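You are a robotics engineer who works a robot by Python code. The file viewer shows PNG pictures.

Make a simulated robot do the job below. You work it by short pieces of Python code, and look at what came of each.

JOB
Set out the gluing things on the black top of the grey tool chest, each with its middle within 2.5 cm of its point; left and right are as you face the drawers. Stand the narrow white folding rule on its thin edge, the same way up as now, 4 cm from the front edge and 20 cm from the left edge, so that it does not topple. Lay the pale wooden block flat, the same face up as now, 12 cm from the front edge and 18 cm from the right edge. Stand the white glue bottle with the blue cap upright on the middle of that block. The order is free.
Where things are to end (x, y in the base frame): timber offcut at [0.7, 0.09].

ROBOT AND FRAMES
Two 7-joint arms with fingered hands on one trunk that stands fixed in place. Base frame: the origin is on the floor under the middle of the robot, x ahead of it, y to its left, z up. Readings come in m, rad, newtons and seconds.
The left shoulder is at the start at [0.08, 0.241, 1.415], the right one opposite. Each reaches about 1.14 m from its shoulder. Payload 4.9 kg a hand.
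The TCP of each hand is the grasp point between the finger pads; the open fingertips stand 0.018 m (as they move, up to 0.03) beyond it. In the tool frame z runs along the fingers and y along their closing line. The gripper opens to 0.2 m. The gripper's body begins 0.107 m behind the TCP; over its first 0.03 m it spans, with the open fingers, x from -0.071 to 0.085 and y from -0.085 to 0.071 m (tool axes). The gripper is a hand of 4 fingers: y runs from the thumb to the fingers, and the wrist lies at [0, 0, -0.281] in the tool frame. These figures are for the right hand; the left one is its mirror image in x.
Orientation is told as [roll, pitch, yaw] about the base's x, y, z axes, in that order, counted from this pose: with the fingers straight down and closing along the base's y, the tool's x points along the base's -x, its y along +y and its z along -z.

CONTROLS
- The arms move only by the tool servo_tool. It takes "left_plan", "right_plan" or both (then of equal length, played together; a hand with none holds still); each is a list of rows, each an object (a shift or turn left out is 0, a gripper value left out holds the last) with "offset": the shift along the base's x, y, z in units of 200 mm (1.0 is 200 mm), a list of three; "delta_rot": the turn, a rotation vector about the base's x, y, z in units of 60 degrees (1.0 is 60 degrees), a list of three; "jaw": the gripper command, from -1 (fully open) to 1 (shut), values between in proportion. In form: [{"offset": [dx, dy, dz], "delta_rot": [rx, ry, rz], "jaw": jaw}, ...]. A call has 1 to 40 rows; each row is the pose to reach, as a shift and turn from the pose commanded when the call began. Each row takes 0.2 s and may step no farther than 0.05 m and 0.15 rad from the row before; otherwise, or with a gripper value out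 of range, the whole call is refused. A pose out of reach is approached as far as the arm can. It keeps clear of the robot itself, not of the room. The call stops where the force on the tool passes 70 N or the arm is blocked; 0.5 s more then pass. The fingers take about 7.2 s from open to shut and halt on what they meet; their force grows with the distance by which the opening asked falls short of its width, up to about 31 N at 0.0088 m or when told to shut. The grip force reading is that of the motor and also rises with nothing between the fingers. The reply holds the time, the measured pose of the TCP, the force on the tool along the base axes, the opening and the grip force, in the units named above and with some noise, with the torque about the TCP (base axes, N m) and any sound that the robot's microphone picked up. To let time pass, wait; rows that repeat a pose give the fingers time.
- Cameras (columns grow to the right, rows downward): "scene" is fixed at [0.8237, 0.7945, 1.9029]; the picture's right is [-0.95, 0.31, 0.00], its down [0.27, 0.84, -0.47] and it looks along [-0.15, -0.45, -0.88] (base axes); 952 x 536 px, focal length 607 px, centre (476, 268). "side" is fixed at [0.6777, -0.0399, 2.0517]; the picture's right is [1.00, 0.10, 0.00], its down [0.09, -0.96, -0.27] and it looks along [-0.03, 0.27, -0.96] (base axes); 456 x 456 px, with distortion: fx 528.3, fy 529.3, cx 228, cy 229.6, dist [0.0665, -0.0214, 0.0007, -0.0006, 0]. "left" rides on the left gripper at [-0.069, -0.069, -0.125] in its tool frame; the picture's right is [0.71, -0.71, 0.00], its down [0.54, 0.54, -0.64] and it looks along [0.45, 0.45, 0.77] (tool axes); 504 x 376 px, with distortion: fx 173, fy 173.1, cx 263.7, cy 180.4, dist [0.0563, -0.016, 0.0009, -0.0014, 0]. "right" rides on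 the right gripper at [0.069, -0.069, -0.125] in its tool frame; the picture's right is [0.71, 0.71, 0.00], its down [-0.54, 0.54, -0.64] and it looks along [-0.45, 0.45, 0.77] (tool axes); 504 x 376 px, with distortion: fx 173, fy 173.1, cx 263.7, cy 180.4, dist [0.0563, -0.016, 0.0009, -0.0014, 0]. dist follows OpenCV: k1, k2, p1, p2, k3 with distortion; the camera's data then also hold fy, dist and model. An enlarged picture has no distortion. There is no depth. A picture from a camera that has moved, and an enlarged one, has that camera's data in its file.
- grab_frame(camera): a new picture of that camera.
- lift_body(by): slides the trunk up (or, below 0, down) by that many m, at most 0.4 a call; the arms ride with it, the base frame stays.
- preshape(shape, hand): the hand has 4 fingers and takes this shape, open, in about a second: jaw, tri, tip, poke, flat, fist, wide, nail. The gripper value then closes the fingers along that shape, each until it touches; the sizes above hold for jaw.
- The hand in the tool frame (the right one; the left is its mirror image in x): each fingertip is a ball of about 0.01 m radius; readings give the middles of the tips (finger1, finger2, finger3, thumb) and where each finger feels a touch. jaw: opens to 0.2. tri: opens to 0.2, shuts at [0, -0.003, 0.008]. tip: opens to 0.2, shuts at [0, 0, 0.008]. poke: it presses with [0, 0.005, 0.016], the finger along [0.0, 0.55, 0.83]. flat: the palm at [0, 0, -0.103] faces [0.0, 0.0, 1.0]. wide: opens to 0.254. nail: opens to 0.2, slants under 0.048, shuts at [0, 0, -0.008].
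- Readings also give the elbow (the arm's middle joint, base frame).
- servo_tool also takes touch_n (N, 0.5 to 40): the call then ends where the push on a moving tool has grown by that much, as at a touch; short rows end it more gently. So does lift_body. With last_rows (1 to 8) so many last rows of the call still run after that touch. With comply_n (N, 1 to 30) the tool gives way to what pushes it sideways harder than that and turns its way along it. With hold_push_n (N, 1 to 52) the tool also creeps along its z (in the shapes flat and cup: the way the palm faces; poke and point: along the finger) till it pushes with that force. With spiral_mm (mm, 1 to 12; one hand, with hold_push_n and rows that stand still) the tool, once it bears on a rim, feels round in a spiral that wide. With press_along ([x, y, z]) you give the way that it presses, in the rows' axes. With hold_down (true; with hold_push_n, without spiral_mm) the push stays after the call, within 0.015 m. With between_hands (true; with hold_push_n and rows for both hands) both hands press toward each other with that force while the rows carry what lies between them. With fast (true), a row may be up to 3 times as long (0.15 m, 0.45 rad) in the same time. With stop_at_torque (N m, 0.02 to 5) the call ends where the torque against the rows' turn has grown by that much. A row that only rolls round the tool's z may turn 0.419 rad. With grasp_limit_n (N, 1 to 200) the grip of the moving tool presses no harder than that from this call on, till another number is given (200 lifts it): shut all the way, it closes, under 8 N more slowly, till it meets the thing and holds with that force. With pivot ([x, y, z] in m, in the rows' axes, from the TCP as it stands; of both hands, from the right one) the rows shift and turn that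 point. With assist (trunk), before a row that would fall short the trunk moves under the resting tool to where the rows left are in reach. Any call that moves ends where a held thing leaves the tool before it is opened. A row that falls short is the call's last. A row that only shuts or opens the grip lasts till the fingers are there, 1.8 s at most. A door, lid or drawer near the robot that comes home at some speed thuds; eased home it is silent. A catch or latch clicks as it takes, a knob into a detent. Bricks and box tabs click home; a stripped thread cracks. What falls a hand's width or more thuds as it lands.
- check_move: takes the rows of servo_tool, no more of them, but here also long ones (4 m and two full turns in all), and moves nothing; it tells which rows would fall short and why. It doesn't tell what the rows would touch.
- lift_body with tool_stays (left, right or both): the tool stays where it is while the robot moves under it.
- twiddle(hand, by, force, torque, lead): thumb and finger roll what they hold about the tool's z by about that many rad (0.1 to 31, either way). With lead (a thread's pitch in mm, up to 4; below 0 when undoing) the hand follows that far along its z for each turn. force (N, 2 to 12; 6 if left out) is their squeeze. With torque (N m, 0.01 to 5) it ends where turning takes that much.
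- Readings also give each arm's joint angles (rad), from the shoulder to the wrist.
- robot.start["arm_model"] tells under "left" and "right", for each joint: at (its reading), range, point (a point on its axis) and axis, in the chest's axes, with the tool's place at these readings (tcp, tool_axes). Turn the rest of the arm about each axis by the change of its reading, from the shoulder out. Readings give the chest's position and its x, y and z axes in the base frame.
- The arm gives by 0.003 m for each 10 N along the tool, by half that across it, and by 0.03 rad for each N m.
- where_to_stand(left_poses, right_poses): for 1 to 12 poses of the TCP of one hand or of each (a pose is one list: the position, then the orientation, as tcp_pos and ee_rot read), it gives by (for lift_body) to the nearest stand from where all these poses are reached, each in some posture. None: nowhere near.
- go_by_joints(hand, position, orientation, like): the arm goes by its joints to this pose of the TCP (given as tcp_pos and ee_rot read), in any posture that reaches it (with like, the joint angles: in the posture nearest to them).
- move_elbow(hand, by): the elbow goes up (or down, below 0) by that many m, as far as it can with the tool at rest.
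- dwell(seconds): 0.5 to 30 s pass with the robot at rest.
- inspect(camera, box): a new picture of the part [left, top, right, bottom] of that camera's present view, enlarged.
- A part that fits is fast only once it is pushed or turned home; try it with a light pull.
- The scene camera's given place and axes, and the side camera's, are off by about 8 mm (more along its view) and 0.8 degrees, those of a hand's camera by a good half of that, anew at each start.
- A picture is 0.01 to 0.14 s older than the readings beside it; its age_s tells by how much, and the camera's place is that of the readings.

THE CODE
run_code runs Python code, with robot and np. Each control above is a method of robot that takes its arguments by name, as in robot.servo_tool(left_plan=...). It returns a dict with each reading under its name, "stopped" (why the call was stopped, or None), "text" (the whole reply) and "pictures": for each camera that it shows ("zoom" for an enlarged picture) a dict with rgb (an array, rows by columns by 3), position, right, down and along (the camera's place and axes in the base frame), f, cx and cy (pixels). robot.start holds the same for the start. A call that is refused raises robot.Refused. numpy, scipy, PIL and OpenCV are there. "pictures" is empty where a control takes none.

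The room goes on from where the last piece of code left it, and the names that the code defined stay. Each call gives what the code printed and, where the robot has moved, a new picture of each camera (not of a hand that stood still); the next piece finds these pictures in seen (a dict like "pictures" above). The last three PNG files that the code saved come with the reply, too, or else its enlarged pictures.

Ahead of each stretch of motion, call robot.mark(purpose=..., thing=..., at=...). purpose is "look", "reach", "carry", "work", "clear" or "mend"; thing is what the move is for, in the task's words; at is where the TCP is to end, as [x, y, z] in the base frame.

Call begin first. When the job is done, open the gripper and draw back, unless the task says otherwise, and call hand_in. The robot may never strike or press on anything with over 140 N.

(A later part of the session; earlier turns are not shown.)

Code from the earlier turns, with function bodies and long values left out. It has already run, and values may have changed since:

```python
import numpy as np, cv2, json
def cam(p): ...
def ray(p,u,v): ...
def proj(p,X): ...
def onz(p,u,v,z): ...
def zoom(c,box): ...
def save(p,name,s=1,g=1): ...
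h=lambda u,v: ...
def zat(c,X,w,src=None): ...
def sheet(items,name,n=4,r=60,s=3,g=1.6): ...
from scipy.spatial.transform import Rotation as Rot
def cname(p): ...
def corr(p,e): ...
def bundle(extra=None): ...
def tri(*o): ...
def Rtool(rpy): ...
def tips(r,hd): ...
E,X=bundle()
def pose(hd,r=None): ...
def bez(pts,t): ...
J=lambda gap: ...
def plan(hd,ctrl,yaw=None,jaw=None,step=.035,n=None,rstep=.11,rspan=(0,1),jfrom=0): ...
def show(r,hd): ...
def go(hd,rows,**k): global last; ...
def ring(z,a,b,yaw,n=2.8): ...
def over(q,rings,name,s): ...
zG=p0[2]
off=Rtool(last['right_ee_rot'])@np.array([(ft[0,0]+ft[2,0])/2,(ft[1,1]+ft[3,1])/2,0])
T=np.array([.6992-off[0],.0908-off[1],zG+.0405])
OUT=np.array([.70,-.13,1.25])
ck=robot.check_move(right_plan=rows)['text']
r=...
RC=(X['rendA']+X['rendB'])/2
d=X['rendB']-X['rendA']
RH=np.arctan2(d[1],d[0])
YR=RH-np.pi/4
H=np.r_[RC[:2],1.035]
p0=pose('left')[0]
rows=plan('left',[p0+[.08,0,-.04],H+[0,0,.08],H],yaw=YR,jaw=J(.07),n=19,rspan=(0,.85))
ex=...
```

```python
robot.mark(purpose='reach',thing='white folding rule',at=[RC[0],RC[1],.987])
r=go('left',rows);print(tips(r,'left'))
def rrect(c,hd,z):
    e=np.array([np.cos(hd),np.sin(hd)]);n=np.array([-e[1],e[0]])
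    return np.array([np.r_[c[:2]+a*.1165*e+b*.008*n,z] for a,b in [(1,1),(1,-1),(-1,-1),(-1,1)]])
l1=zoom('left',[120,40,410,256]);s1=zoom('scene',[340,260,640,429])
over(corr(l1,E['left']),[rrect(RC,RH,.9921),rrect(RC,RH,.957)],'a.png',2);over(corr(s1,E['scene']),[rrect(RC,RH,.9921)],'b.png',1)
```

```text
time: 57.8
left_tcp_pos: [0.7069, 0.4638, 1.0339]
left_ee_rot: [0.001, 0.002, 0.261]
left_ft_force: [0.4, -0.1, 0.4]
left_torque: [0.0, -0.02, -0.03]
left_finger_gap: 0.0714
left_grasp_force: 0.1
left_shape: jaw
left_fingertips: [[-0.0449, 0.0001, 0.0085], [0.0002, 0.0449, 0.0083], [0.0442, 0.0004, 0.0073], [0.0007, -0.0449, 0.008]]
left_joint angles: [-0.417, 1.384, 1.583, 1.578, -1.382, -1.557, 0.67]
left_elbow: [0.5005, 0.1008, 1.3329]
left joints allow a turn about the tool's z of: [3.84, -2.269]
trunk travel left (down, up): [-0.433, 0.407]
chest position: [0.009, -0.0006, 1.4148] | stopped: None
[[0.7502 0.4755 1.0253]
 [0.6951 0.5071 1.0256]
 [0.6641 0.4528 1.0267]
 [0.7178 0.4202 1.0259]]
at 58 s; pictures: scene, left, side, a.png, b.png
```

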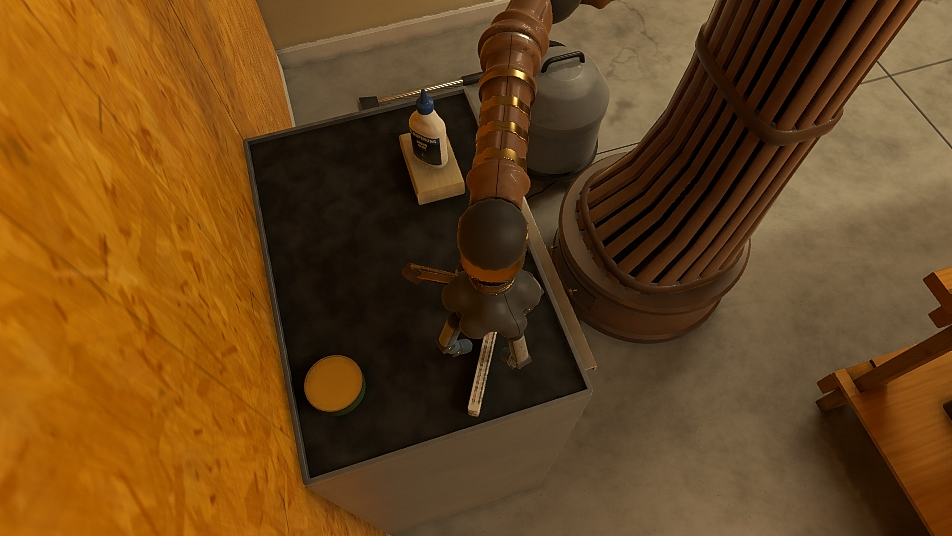

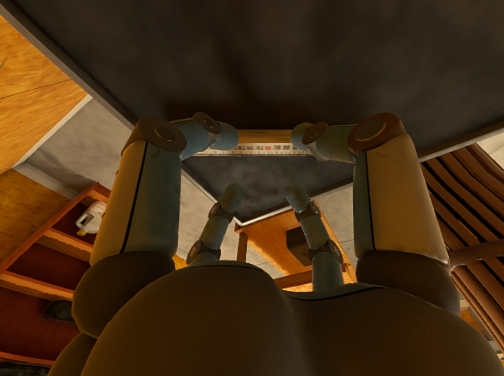

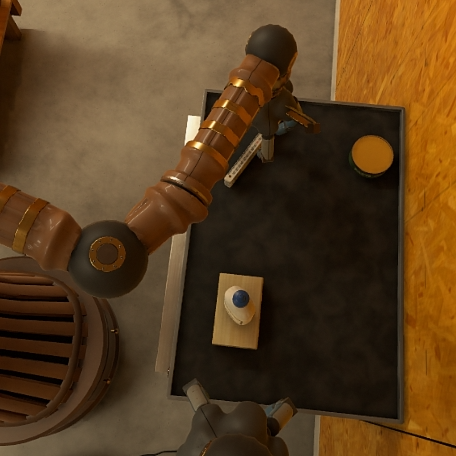

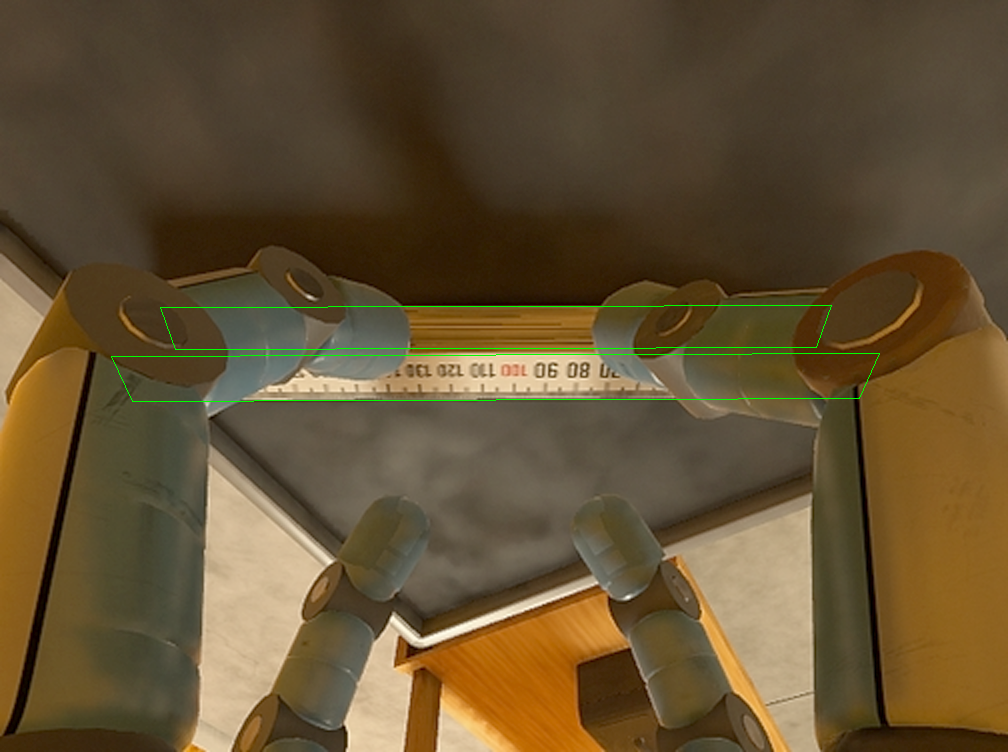

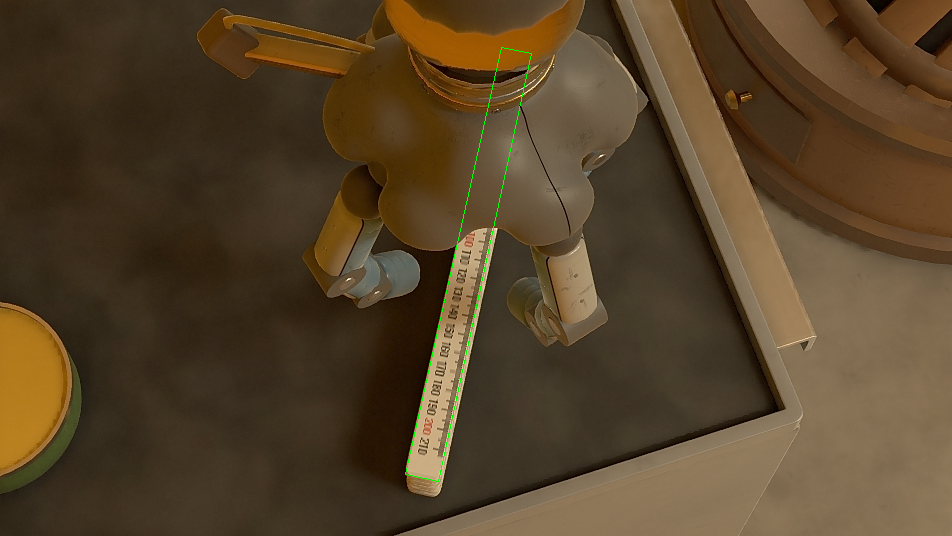

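```python
G=np.array([RC[0]+.0003,RC[1]-.0002,.986])
r=go('left',plan('left',[G],yaw=YR,step=.02,jaw=J(.055)),touch_n=4)
e=np.array([np.cos(RH),np.sin(RH),0]);n=np.array([-e[1],e[0],0])
err=(pose('left')[0]-G)@n;print('lateral',err)
if r['stopped'] is None and abs(err)<.002:
    r=go('left',[{'jaw':1}]*2,grasp_limit_n=200)
print((tips(r,'left')-RC)@np.c_[e,n])
l1=zoom('left',[120,60,410,276]);s1=zoom('scene',[380,290,620,425])
over(corr(l1,E['left']),[rrect(RC,RH,.9921)],'a.png',2);over(corr(s1,E['scene']),[rrect(RC,RH,.9921)],'b.png',1)
```

```text
time: 60.1
left_tcp_pos: [0.7073, 0.4632, 0.986]
left_ee_rot: [-0.001, -0.004, 0.261]
left_ft_force: [-0.6, 0.2, 1.0]
left_torque: [0.03, -0.01, 0.01]
left_finger_gap: 0.055
left_grasp_force: 0.1
left_shape: jaw
left_fingertips: [[-0.0367, 0.0, 0.008], [0.0, 0.0371, 0.0083], [0.0364, 0.0003, 0.0079], [-0.0002, -0.0373, 0.0088]]
left_joint angles: [-0.412, 1.337, 1.634, 1.548, -1.33, -1.501, 0.681]
left_elbow: [0.4965, 0.1063, 1.3076]
left joints allow a turn about the tool's z of: [4.014, -2.269]
trunk travel left (down, up): [-0.433, 0.407]
chest position: [0.009, -0.0006, 1.4146] | stopped: None
lateral 0.0007381038493180142
time: 62.2
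left_tcp_pos: [0.7074, 0.4631, 0.986]
left_ee_rot: [-0.001, -0.004, 0.261]
left_ft_force: [-0.7, -0.2, 0.2]
left_mean force: [0.08, -0.05, 0.0]
left_torque: [0.01, 0.02, 0.01]
left_finger_gap: 0.0283
left_grasp_force: 30.4
left_shape: jaw
left_fingertips: [[-0.0145, -0.0079, 0.0036], [0.0021, 0.0159, 0.0035], [0.0148, 0.0073, 0.0046], [-0.0002, -0.0178, 0.0047]]
left_touch: [[-0.0113, -0.0038, 0.0051], [-0.0005, 0.0107, 0.0044], [0.0112, 0.0029, 0.0045], [0.0027, -0.0129, 0.0052]]
left_joint angles: [-0.412, 1.337, 1.634, 1.548, -1.328, -1.501, 0.681]
left_elbow: [0.4965, 0.1063, 1.3076]
left joints allow a turn about the tool's z of: [4.014, -2.269]
trunk travel left (down, up): [-0.433, 0.407]
chest position: [0.0089, -0.0007, 1.4148] | stopped: None
[[ 0.0031 -0.0156]
 [ 0.0083  0.0129]
 [-0.0068  0.0159]
 [-0.014  -0.0125]]
at 62 s; pictures: scene, left, side, a.png, b.png
```

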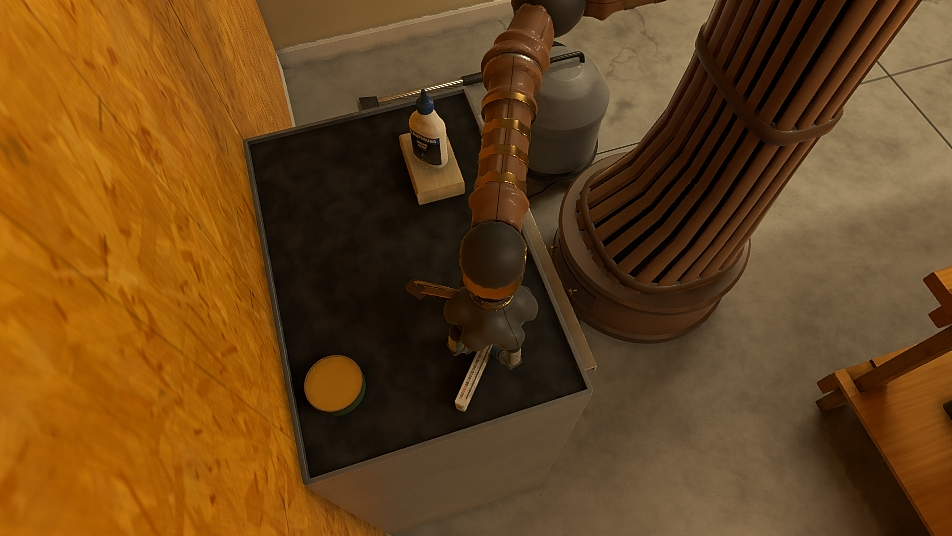

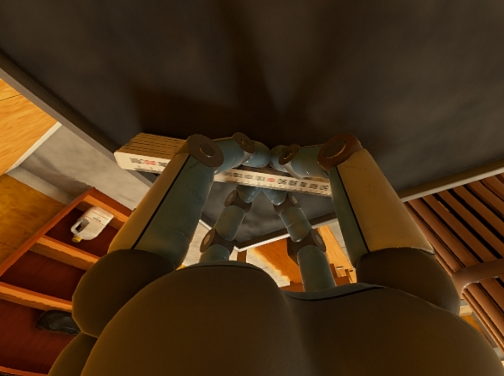

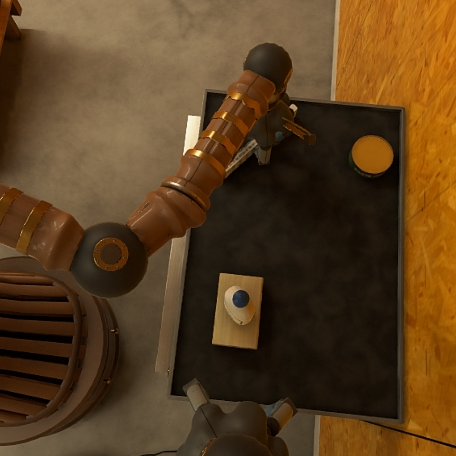

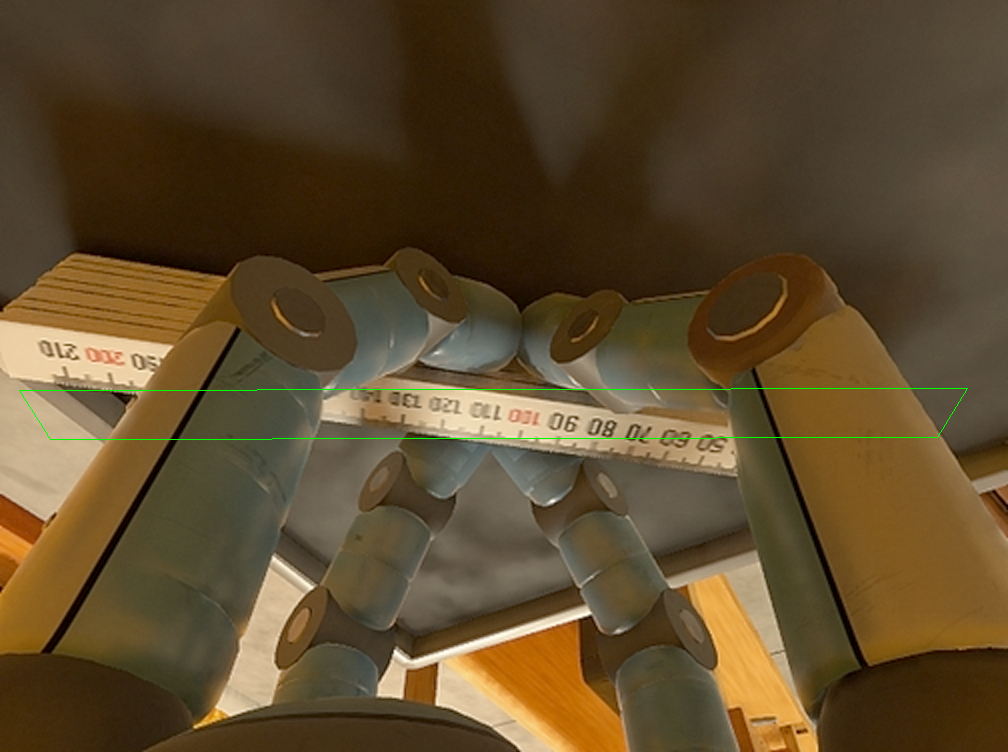

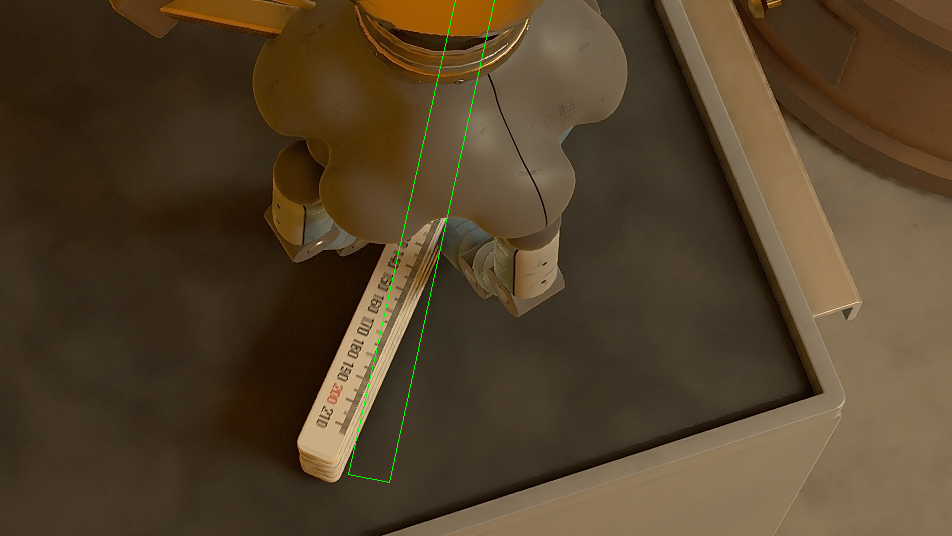

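```python
s3=zoom('scene',[400,335,560,425]);d3=zoom('side',[210,90,320,200]);l3=zoom('left',[95,110,235,215])
save(s3,'a.png',g=1.5);save(d3,'b.png',s=2,g=1.5);save(l3,'c.png',s=2,g=1.6)
```

```text
at 62 s; pictures: a.png, b.png, c.png
```

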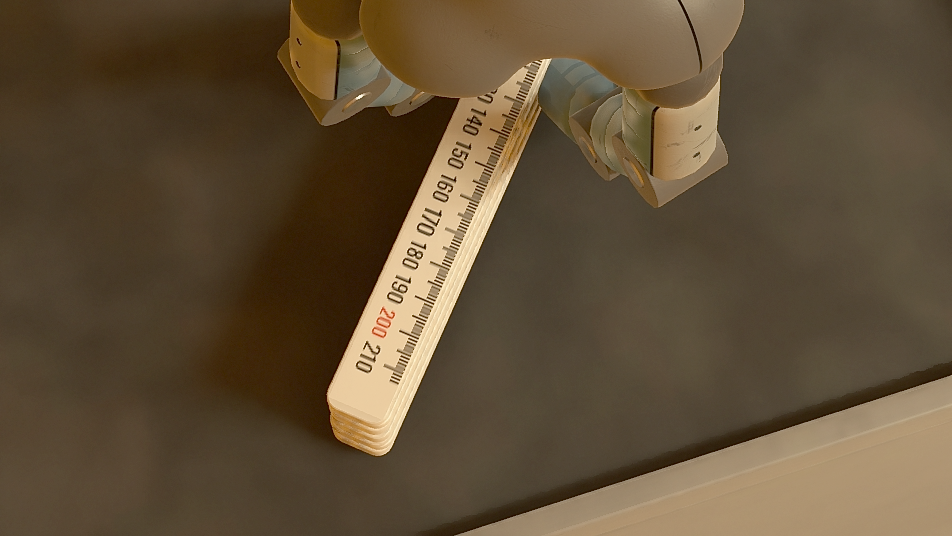

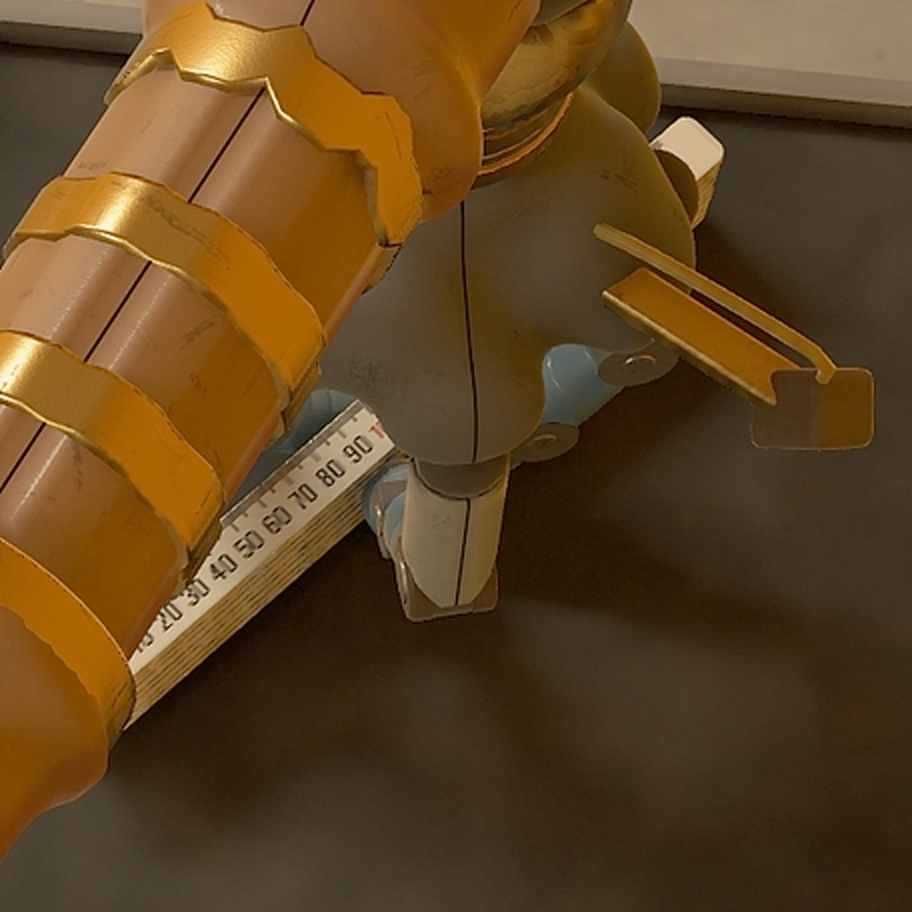

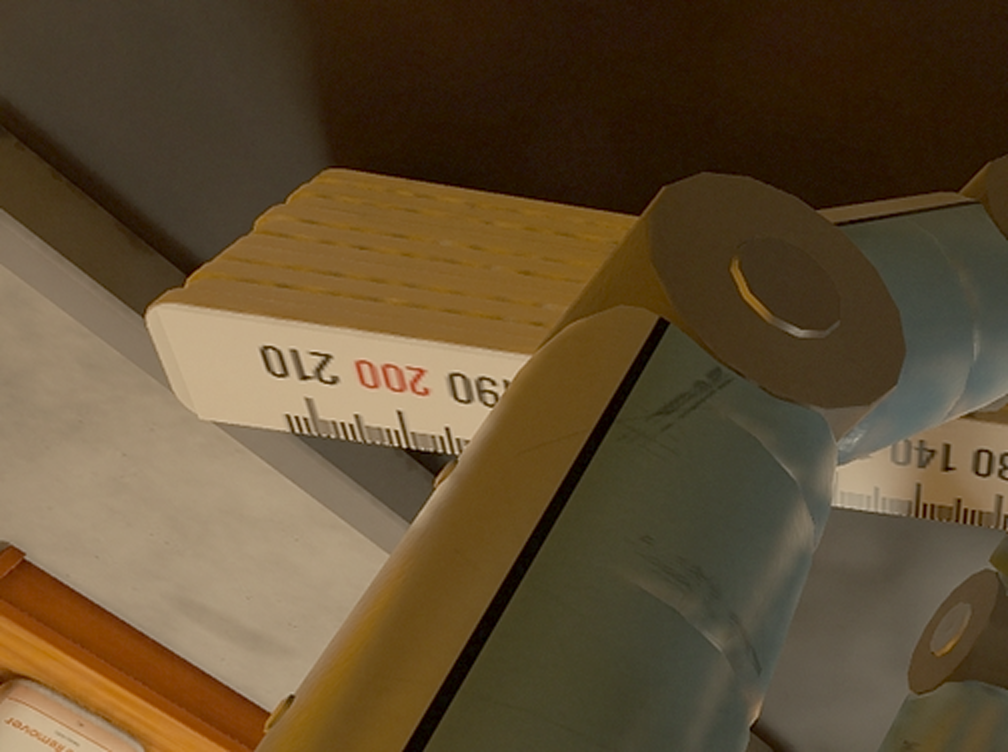

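```python
cs,cd,cl,cl1=corr(s3,E['scene']),corr(d3,E['side']),corr(l3,E['left']),corr(l1,E['left'])
Q={'200':tri((cs,384,322),(cl,*h(392,378))),'140':tri((cs,474,120),(cl,*h(924,457))),
   '90':tri((cd,*h(358,449)),(cl1,*h(562,423))),'50':tri((cd,*h(249,544)),(cl1,*h(712,442))),
   'endB':tri((cs,354,417),(cd,*h(706,131)),(cl,*h(161,366))),
   'botB':tri((cs,333,437),(cl,*h(322,168)))}
for k,v in Q.items(): print(k,v[0],np.array(v[1]))
d=Q['200'][0]-Q['50'][0];RH2=np.arctan2(d[1],d[0]);print(np.degrees(RH2),np.degrees(d[2]/np.linalg.norm(d)))
RC2=Q['endB'][0]-.1165*d/np.linalg.norm(d);print(RC2,RC2-pose('left')[0])
RR=[rrect(RC2,RH2,RC2[2]),rrect(RC2,RH2,RC2[2]-.035)]
over(cs,RR,'a.png',1);over(cd,RR,'b.png',2);over(cl,RR,'c.png',2)
```

```text
200 [0.7694 0.5311 0.9956] [0.0005 0.0005]
140 [0.7305 0.4863 0.9953] [0.0003 0.0003]
90 [0.6985 0.4501 0.9944] [0.0006 0.0006]
50 [0.6727 0.4198 0.9944] [0.0011 0.0011]
endB [0.7836 0.5522 0.9956] [0.0002 0.0001 0.0003]
botB [0.7888 0.5462 0.9606] [0.0003 0.0003]
49.02761831031803 0.47185865699362567
[0.7072 0.4643 0.9946] [-0.0002  0.0012  0.0086]
at 62 s; pictures: a.png, b.png, c.png
```

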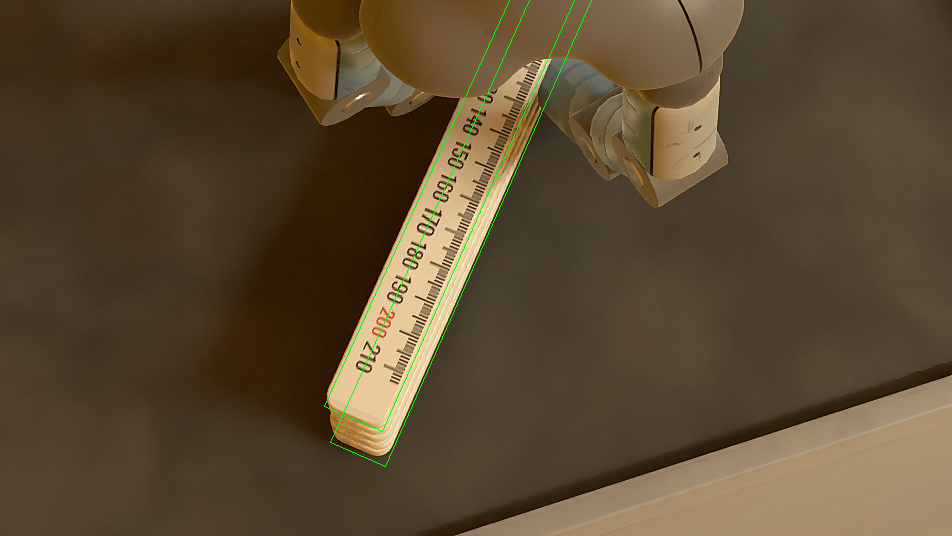

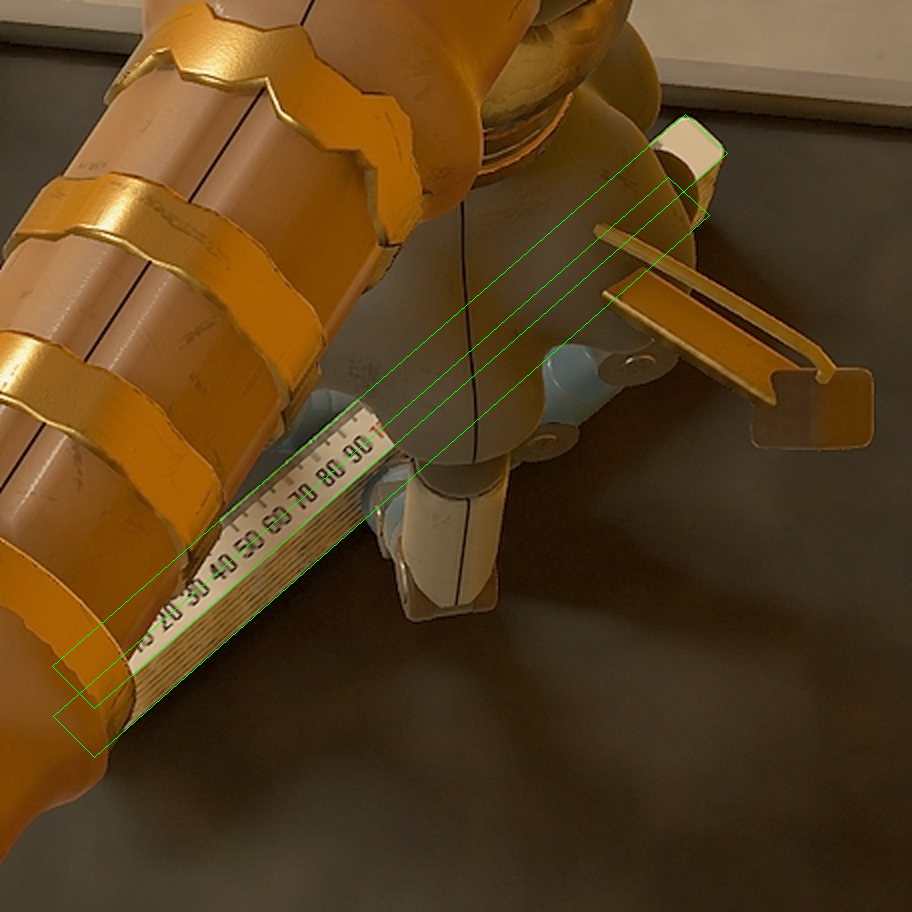

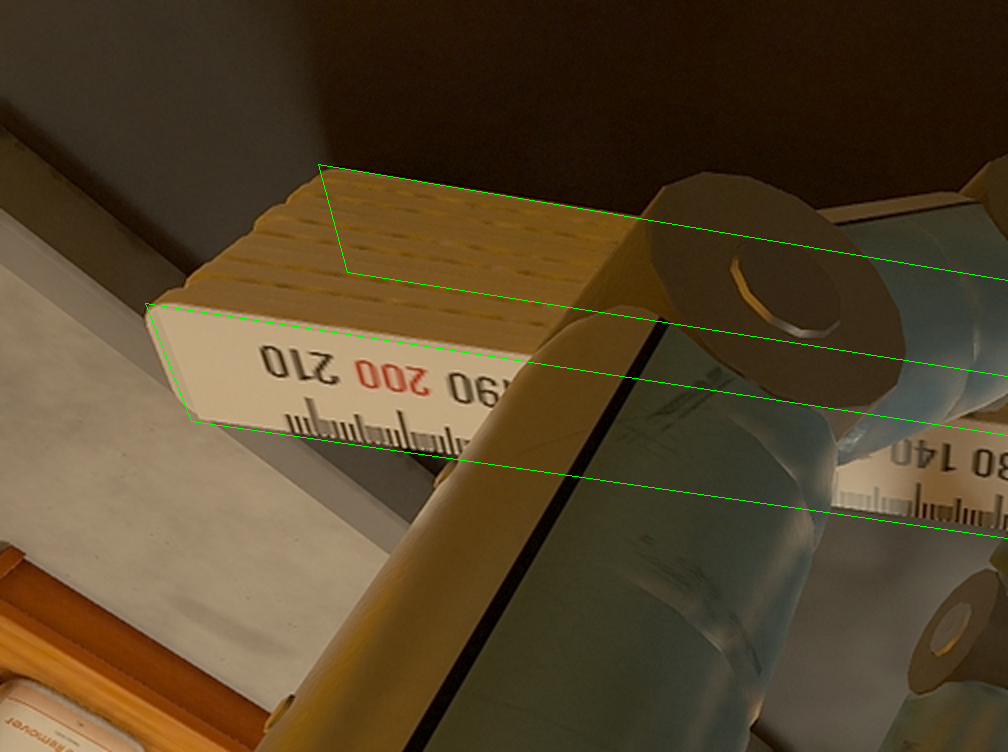

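```python
p0=pose('left')[0];YT=.261+np.radians(86.5)-RH2
T=np.array([.6218,.3872,.984])
robot.mark(purpose='carry',thing='white folding rule',at=T.tolist())
rows=plan('left',[p0+[0,0,.04],T+[0,0,.045],T+[0,0,.009]],yaw=YT,step=.018,rstep=.09,rspan=(.08,.85))
r=go('left',rows)
pc=pose('left')[0];dy=r['left_ee_rot'][2]-.261
RC3=pc+Rot.from_euler('z',dy).apply(RC2-p0);RR=[rrect(RC3,RH2+dy,RC3[2]),rrect(RC3,RH2+dy,RC3[2]-.035)]
over(corr(zoom('scene',[400,230,660,390]),E['scene']),RR,'a.png',1);over(corr(zoom('left',[100,60,410,290]),E['left']),RR,'b.png',2)
```

```text
time: 65.7
left_tcp_pos: [0.6235, 0.3863, 0.9941]
left_ee_rot: [-0.001, -0.004, 0.917]
left_ft_force: [0.0, 0.5, -1.1]
left_torque: [0.02, 0.03, -0.02]
left_finger_gap: 0.0286
left_grasp_force: 30.5
left_shape: jaw
left_fingertips: [[-0.0152, -0.0068, 0.0036], [0.0027, 0.0172, 0.0047], [0.0162, 0.0066, 0.0033], [-0.0002, -0.0178, 0.0047]]
left_touch: [[-0.011, -0.0025, 0.0049], [-0.0014, 0.0117, 0.0045], [0.0118, 0.002, 0.0034], [0.0044, -0.0133, 0.0047]]
left_joint angles: [-0.649, 1.381, 1.728, 1.887, -1.333, -1.48, 1.225]
left_elbow: [0.4552, 0.0069, 1.3226]
left joints allow a turn about the tool's z of: [4.363, -1.745]
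trunk travel left (down, up): [-0.433, 0.407]
chest position: [0.0083, -0.0001, 1.4143] | stopped: None
at 66 s; pictures: scene, left, side, a.png, b.png
```

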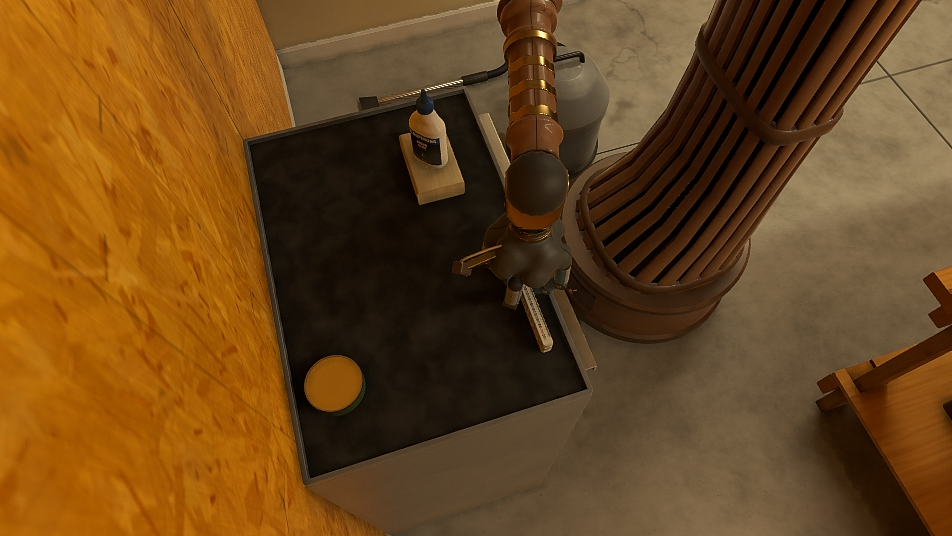

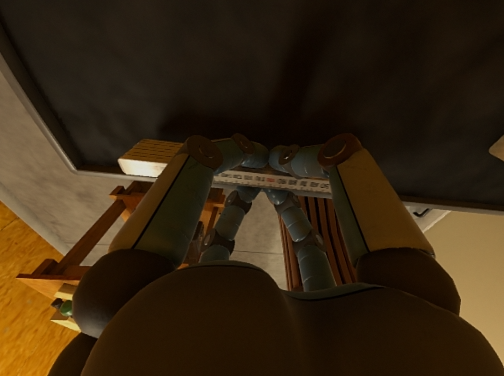

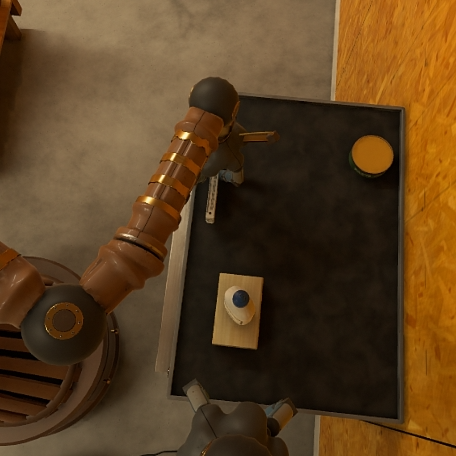

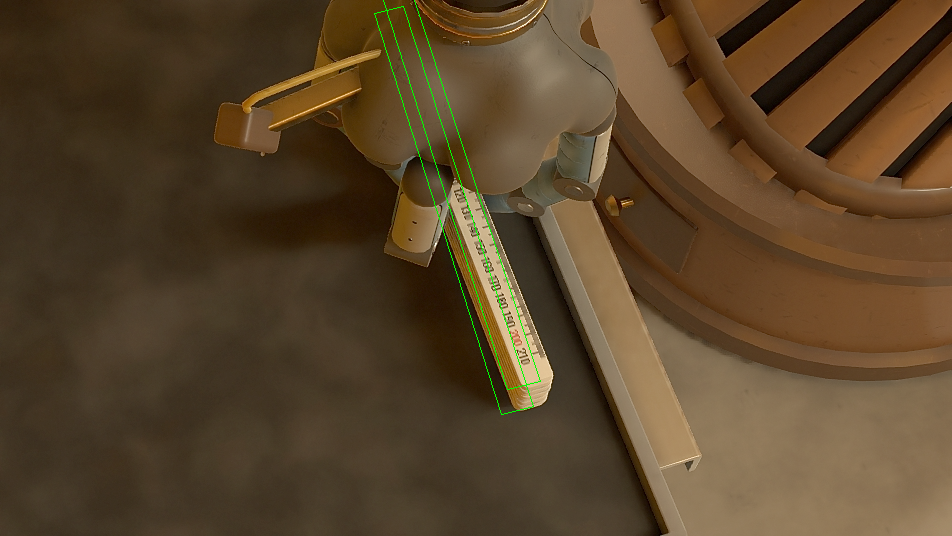

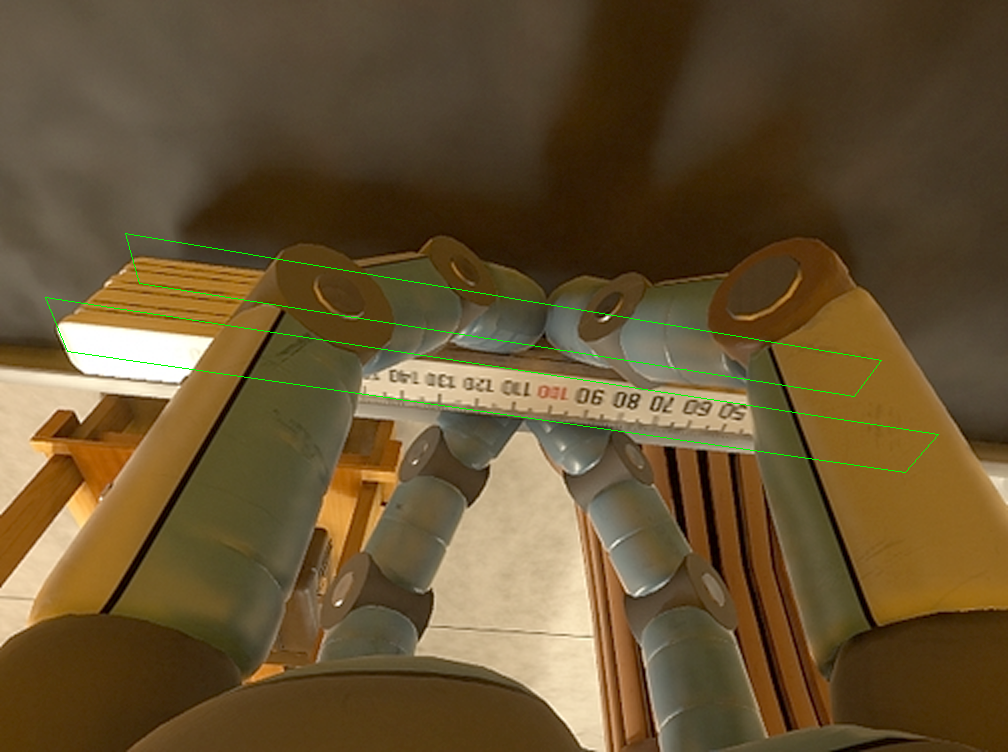

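```python
s3=zoom('scene',[460,272,620,362]);d3=zoom('side',[175,160,251,236]);l3=zoom('left',[105,115,345,235])
save(s3,'a.png',g=1.5);save(d3,'b.png',s=2,g=1.5);save(l3,'c.png',s=2,g=1.3)
```

```text
at 66 s; pictures: a.png, b.png, c.png
```

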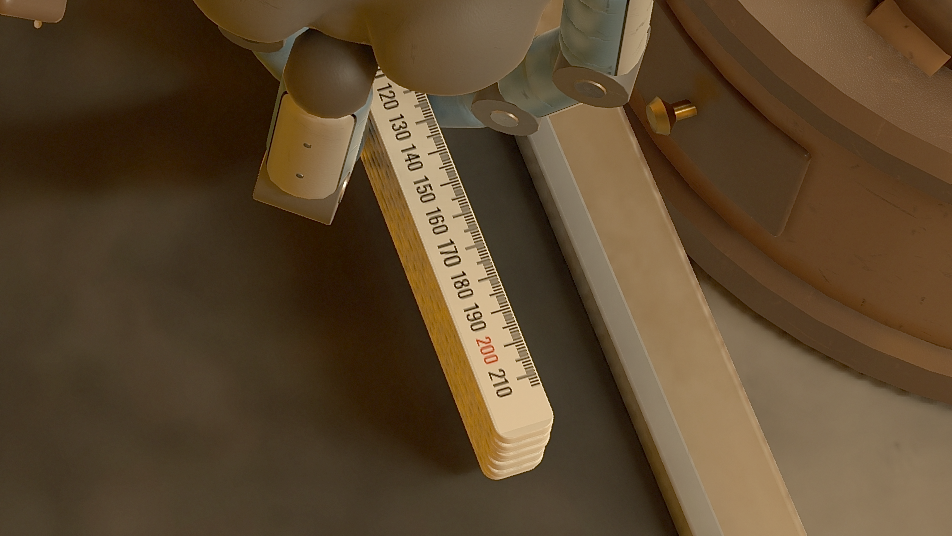

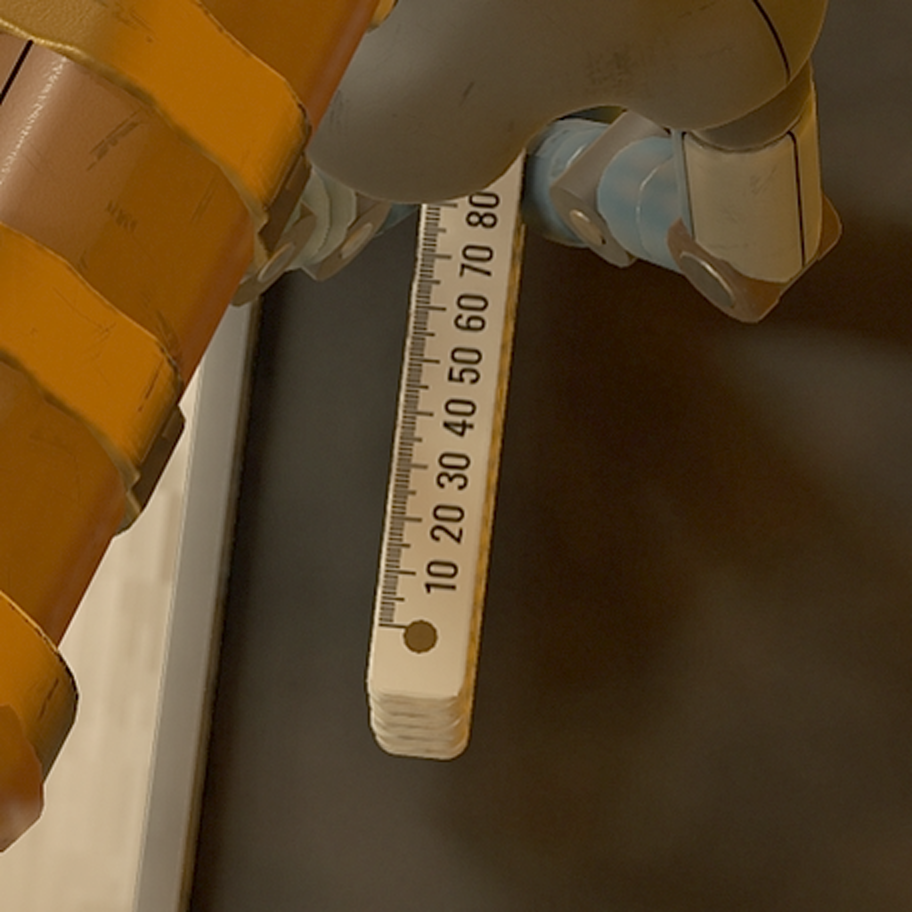

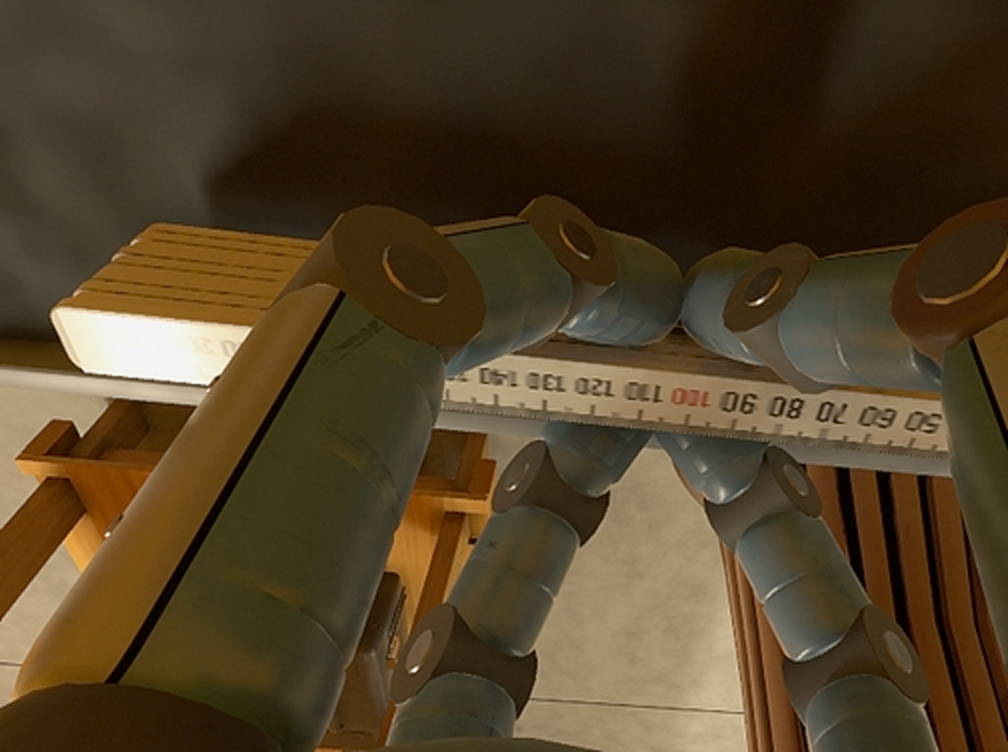

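```python
cs,cd,cl=corr(s3,E['scene']),corr(d3,E['side']),corr(l3,E['left'])
Q={'120':tri((cs,388,96),(cl,*h(595,387))),'80':tri((cd,*h(483,209)),(cl,*h(785,407))),'50':tri((cd,*h(465,365)),(cl,*h(923,422))),
   'endB':tri((cs,526,431),(cl,*h(63,340))),'topB':tri((cs,497,432),(cl,*h(58,307))),'botB':tri((cs,484,473),(cl,*h(156,223)))}
for k,v in Q.items(): print(k,v[0],np.array(v[1]))
d=Q['endB'][0]-Q['50'][0];pitch=np.degrees(d[2]/np.linalg.norm(d));u=Q['topB'][0]-Q['botB'][0];roll=np.degrees(u[0]/u[2]);print(pitch,roll)
if abs(pitch)<2 and abs(roll)<4:
    r=go('left',[{'offset':[0,0,-.002*i/.2]} for i in range(1,8)],touch_n=1.8)
    print(tips(r,'left'))
    save(zoom('scene',[460,272,620,362]),'a.png',g=1.5);save(zoom('left',[105,115,345,235]),'c.png',s=2,g=1.5)
```

```text
120 [0.624  0.4005 1.0017] [0.0004 0.0004]
80 [0.6252 0.3616 1.0045] [0.0006 0.0006]
50 [0.6251 0.3322 1.0047] [0.0006 0.0006]
endB [0.6225 0.5042 1.002 ] [0.0005 0.0005]
topB [0.6301 0.5023 1.0019] [0.0003 0.0003]
botB [0.6303 0.5013 0.968 ] [0.0001 0.0001]
-0.9134520973371105 -0.3717583191476886
time: 67.8
left_tcp_pos: [0.6224, 0.3868, 0.9836]
left_ee_rot: [0.001, -0.004, 0.917]
left_ft_force: [0.4, -0.3, -0.2]
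left_torque: [0.03, 0.01, 0.01]
left_finger_gap: 0.0285
left_grasp_force: 31.1
left_shape: jaw
left_fingertips: [[-0.0152, -0.0068, 0.0036], [0.0027, 0.0172, 0.0047], [0.0162, 0.0066, 0.0033], [-0.0002, -0.0178, 0.0047]]
left_touch: [[-0.0111, -0.0019, 0.0054], [-0.0008, 0.012, 0.0056], [0.0115, 0.0019, 0.0041], [0.0036, -0.0134, 0.0048]]
left_joint angles: [-0.649, 1.365, 1.742, 1.88, -1.318, -1.47, 1.229]
left_elbow: [0.4523, 0.0119, 1.3187]
left joints allow a turn about the tool's z of: [4.538, -1.745]
trunk travel left (down, up): [-0.432, 0.408]
chest position: [0.0083, -0.0002, 1.4143]
stopped in row 7 (left hand): the force on the tool changed by as much as was asked; the commanded pose now lies on the row's line, as far along as the tool got | stopped: stopped in row 7 (left hand): the force on the tool changed by as much as was asked; the commanded pose now lies on the row's line, as far along as the tool got
[[0.637  0.3947 0.9801]
 [0.6071 0.3951 0.9789]
 [0.6073 0.378  0.9802]
 [0.6367 0.3762 0.9789]]
at 68 s; pictures: scene, left, side, a.png, c.png
```

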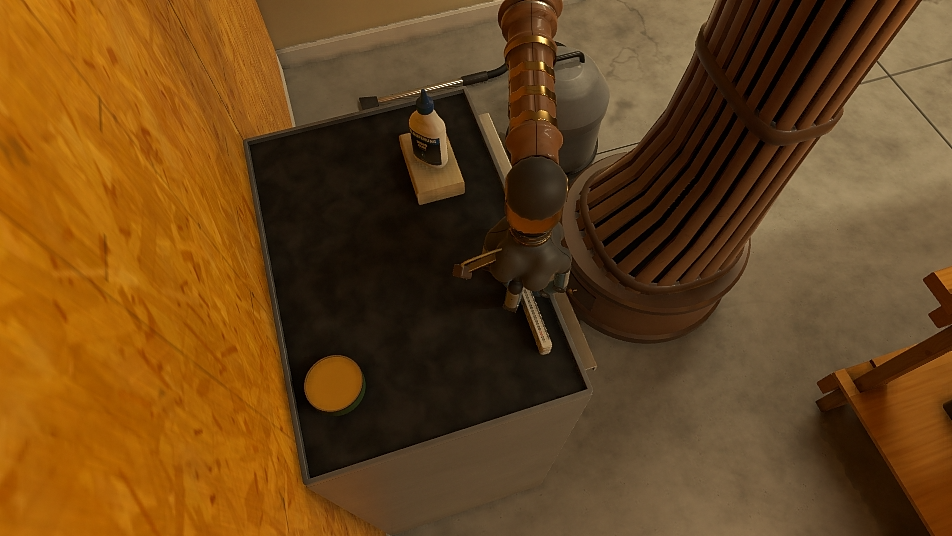

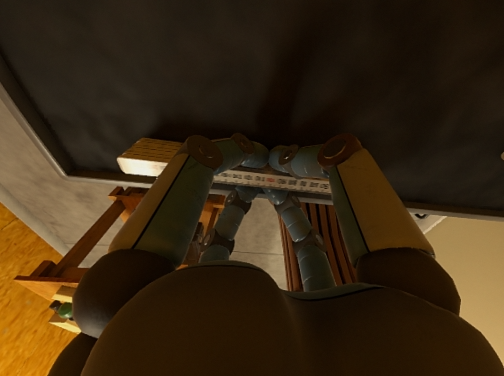

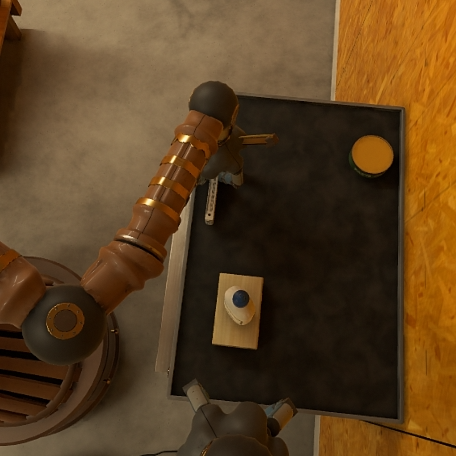

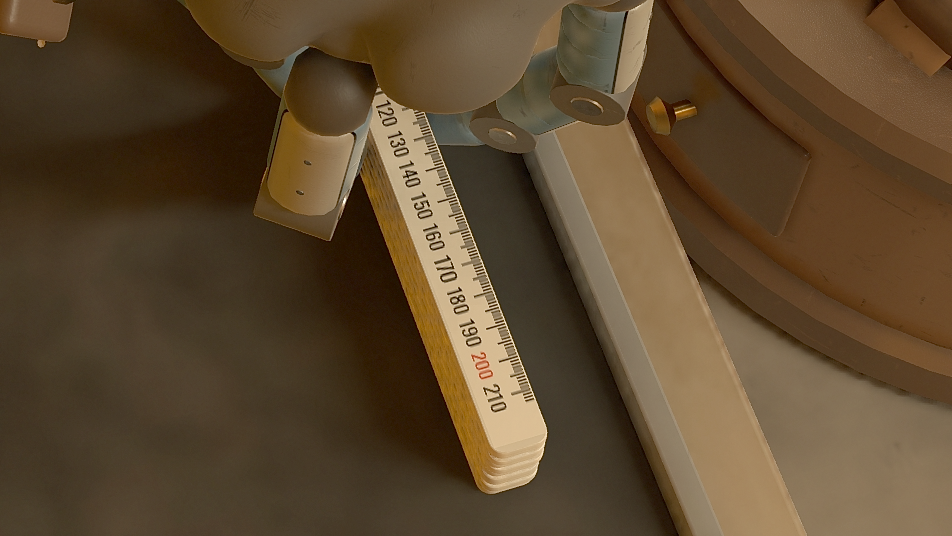

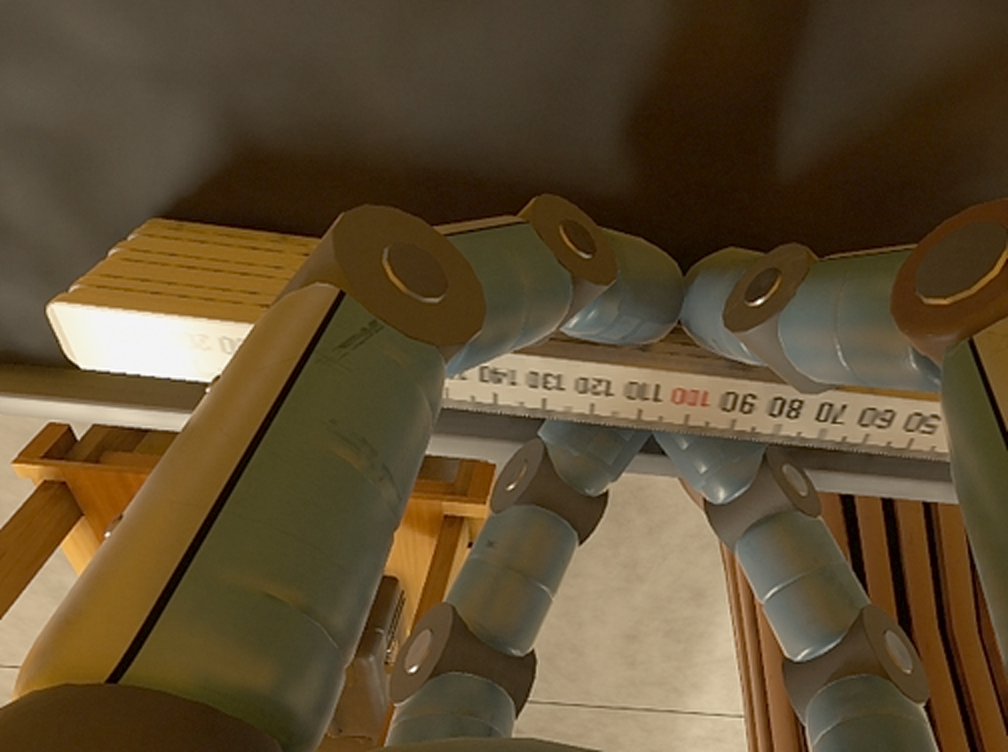

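```python
OUTL=np.array([.60,.42,1.17])
robot.mark(purpose='clear',thing='white folding rule',at=OUTL.tolist())
r=go('left',[{'jaw':J(.048)}]);print(tips(r,'left'))
save(zoom('scene',[460,272,620,362]),'a.png',g=1.5);save(zoom('side',[175,160,251,236]),'b.png',s=2,g=1.5);save(zoom('left',[105,115,345,235]),'c.png',s=2,g=1.5)
```

```text
time: 69.3
left_tcp_pos: [0.6221, 0.3871, 0.9834]
left_ee_rot: [0.001, -0.004, 0.917]
left_ft_force: [-0.5, -0.4, -0.6]
left_mean force: [-0.05, -0.07, 0.3]
left_torque: [0.0, -0.04, 0.0]
left_finger_gap: 0.0491
left_grasp_force: 0.0
left_shape: jaw
left_fingertips: [[-0.0334, 0.0007, 0.008], [-0.0011, 0.0335, 0.0079], [0.0333, 0.0008, 0.0081], [0.0005, -0.0343, 0.0084]]
left_joint angles: [-0.649, 1.365, 1.742, 1.88, -1.316, -1.471, 1.227]
left_elbow: [0.4539, 0.0113, 1.3155]
left joints allow a turn about the tool's z of: [4.538, -1.745]
trunk travel left (down, up): [-0.432, 0.408]
chest position: [0.0081, -0.0002, 1.4143] | stopped: None
[[0.6419 0.4141 0.9755]
 [0.5962 0.4084 0.9755]
 [0.6012 0.3612 0.9752]
 [0.649  0.3659 0.975 ]]
at 69 s; pictures: scene, left, side, a.png, b.png, c.png
```

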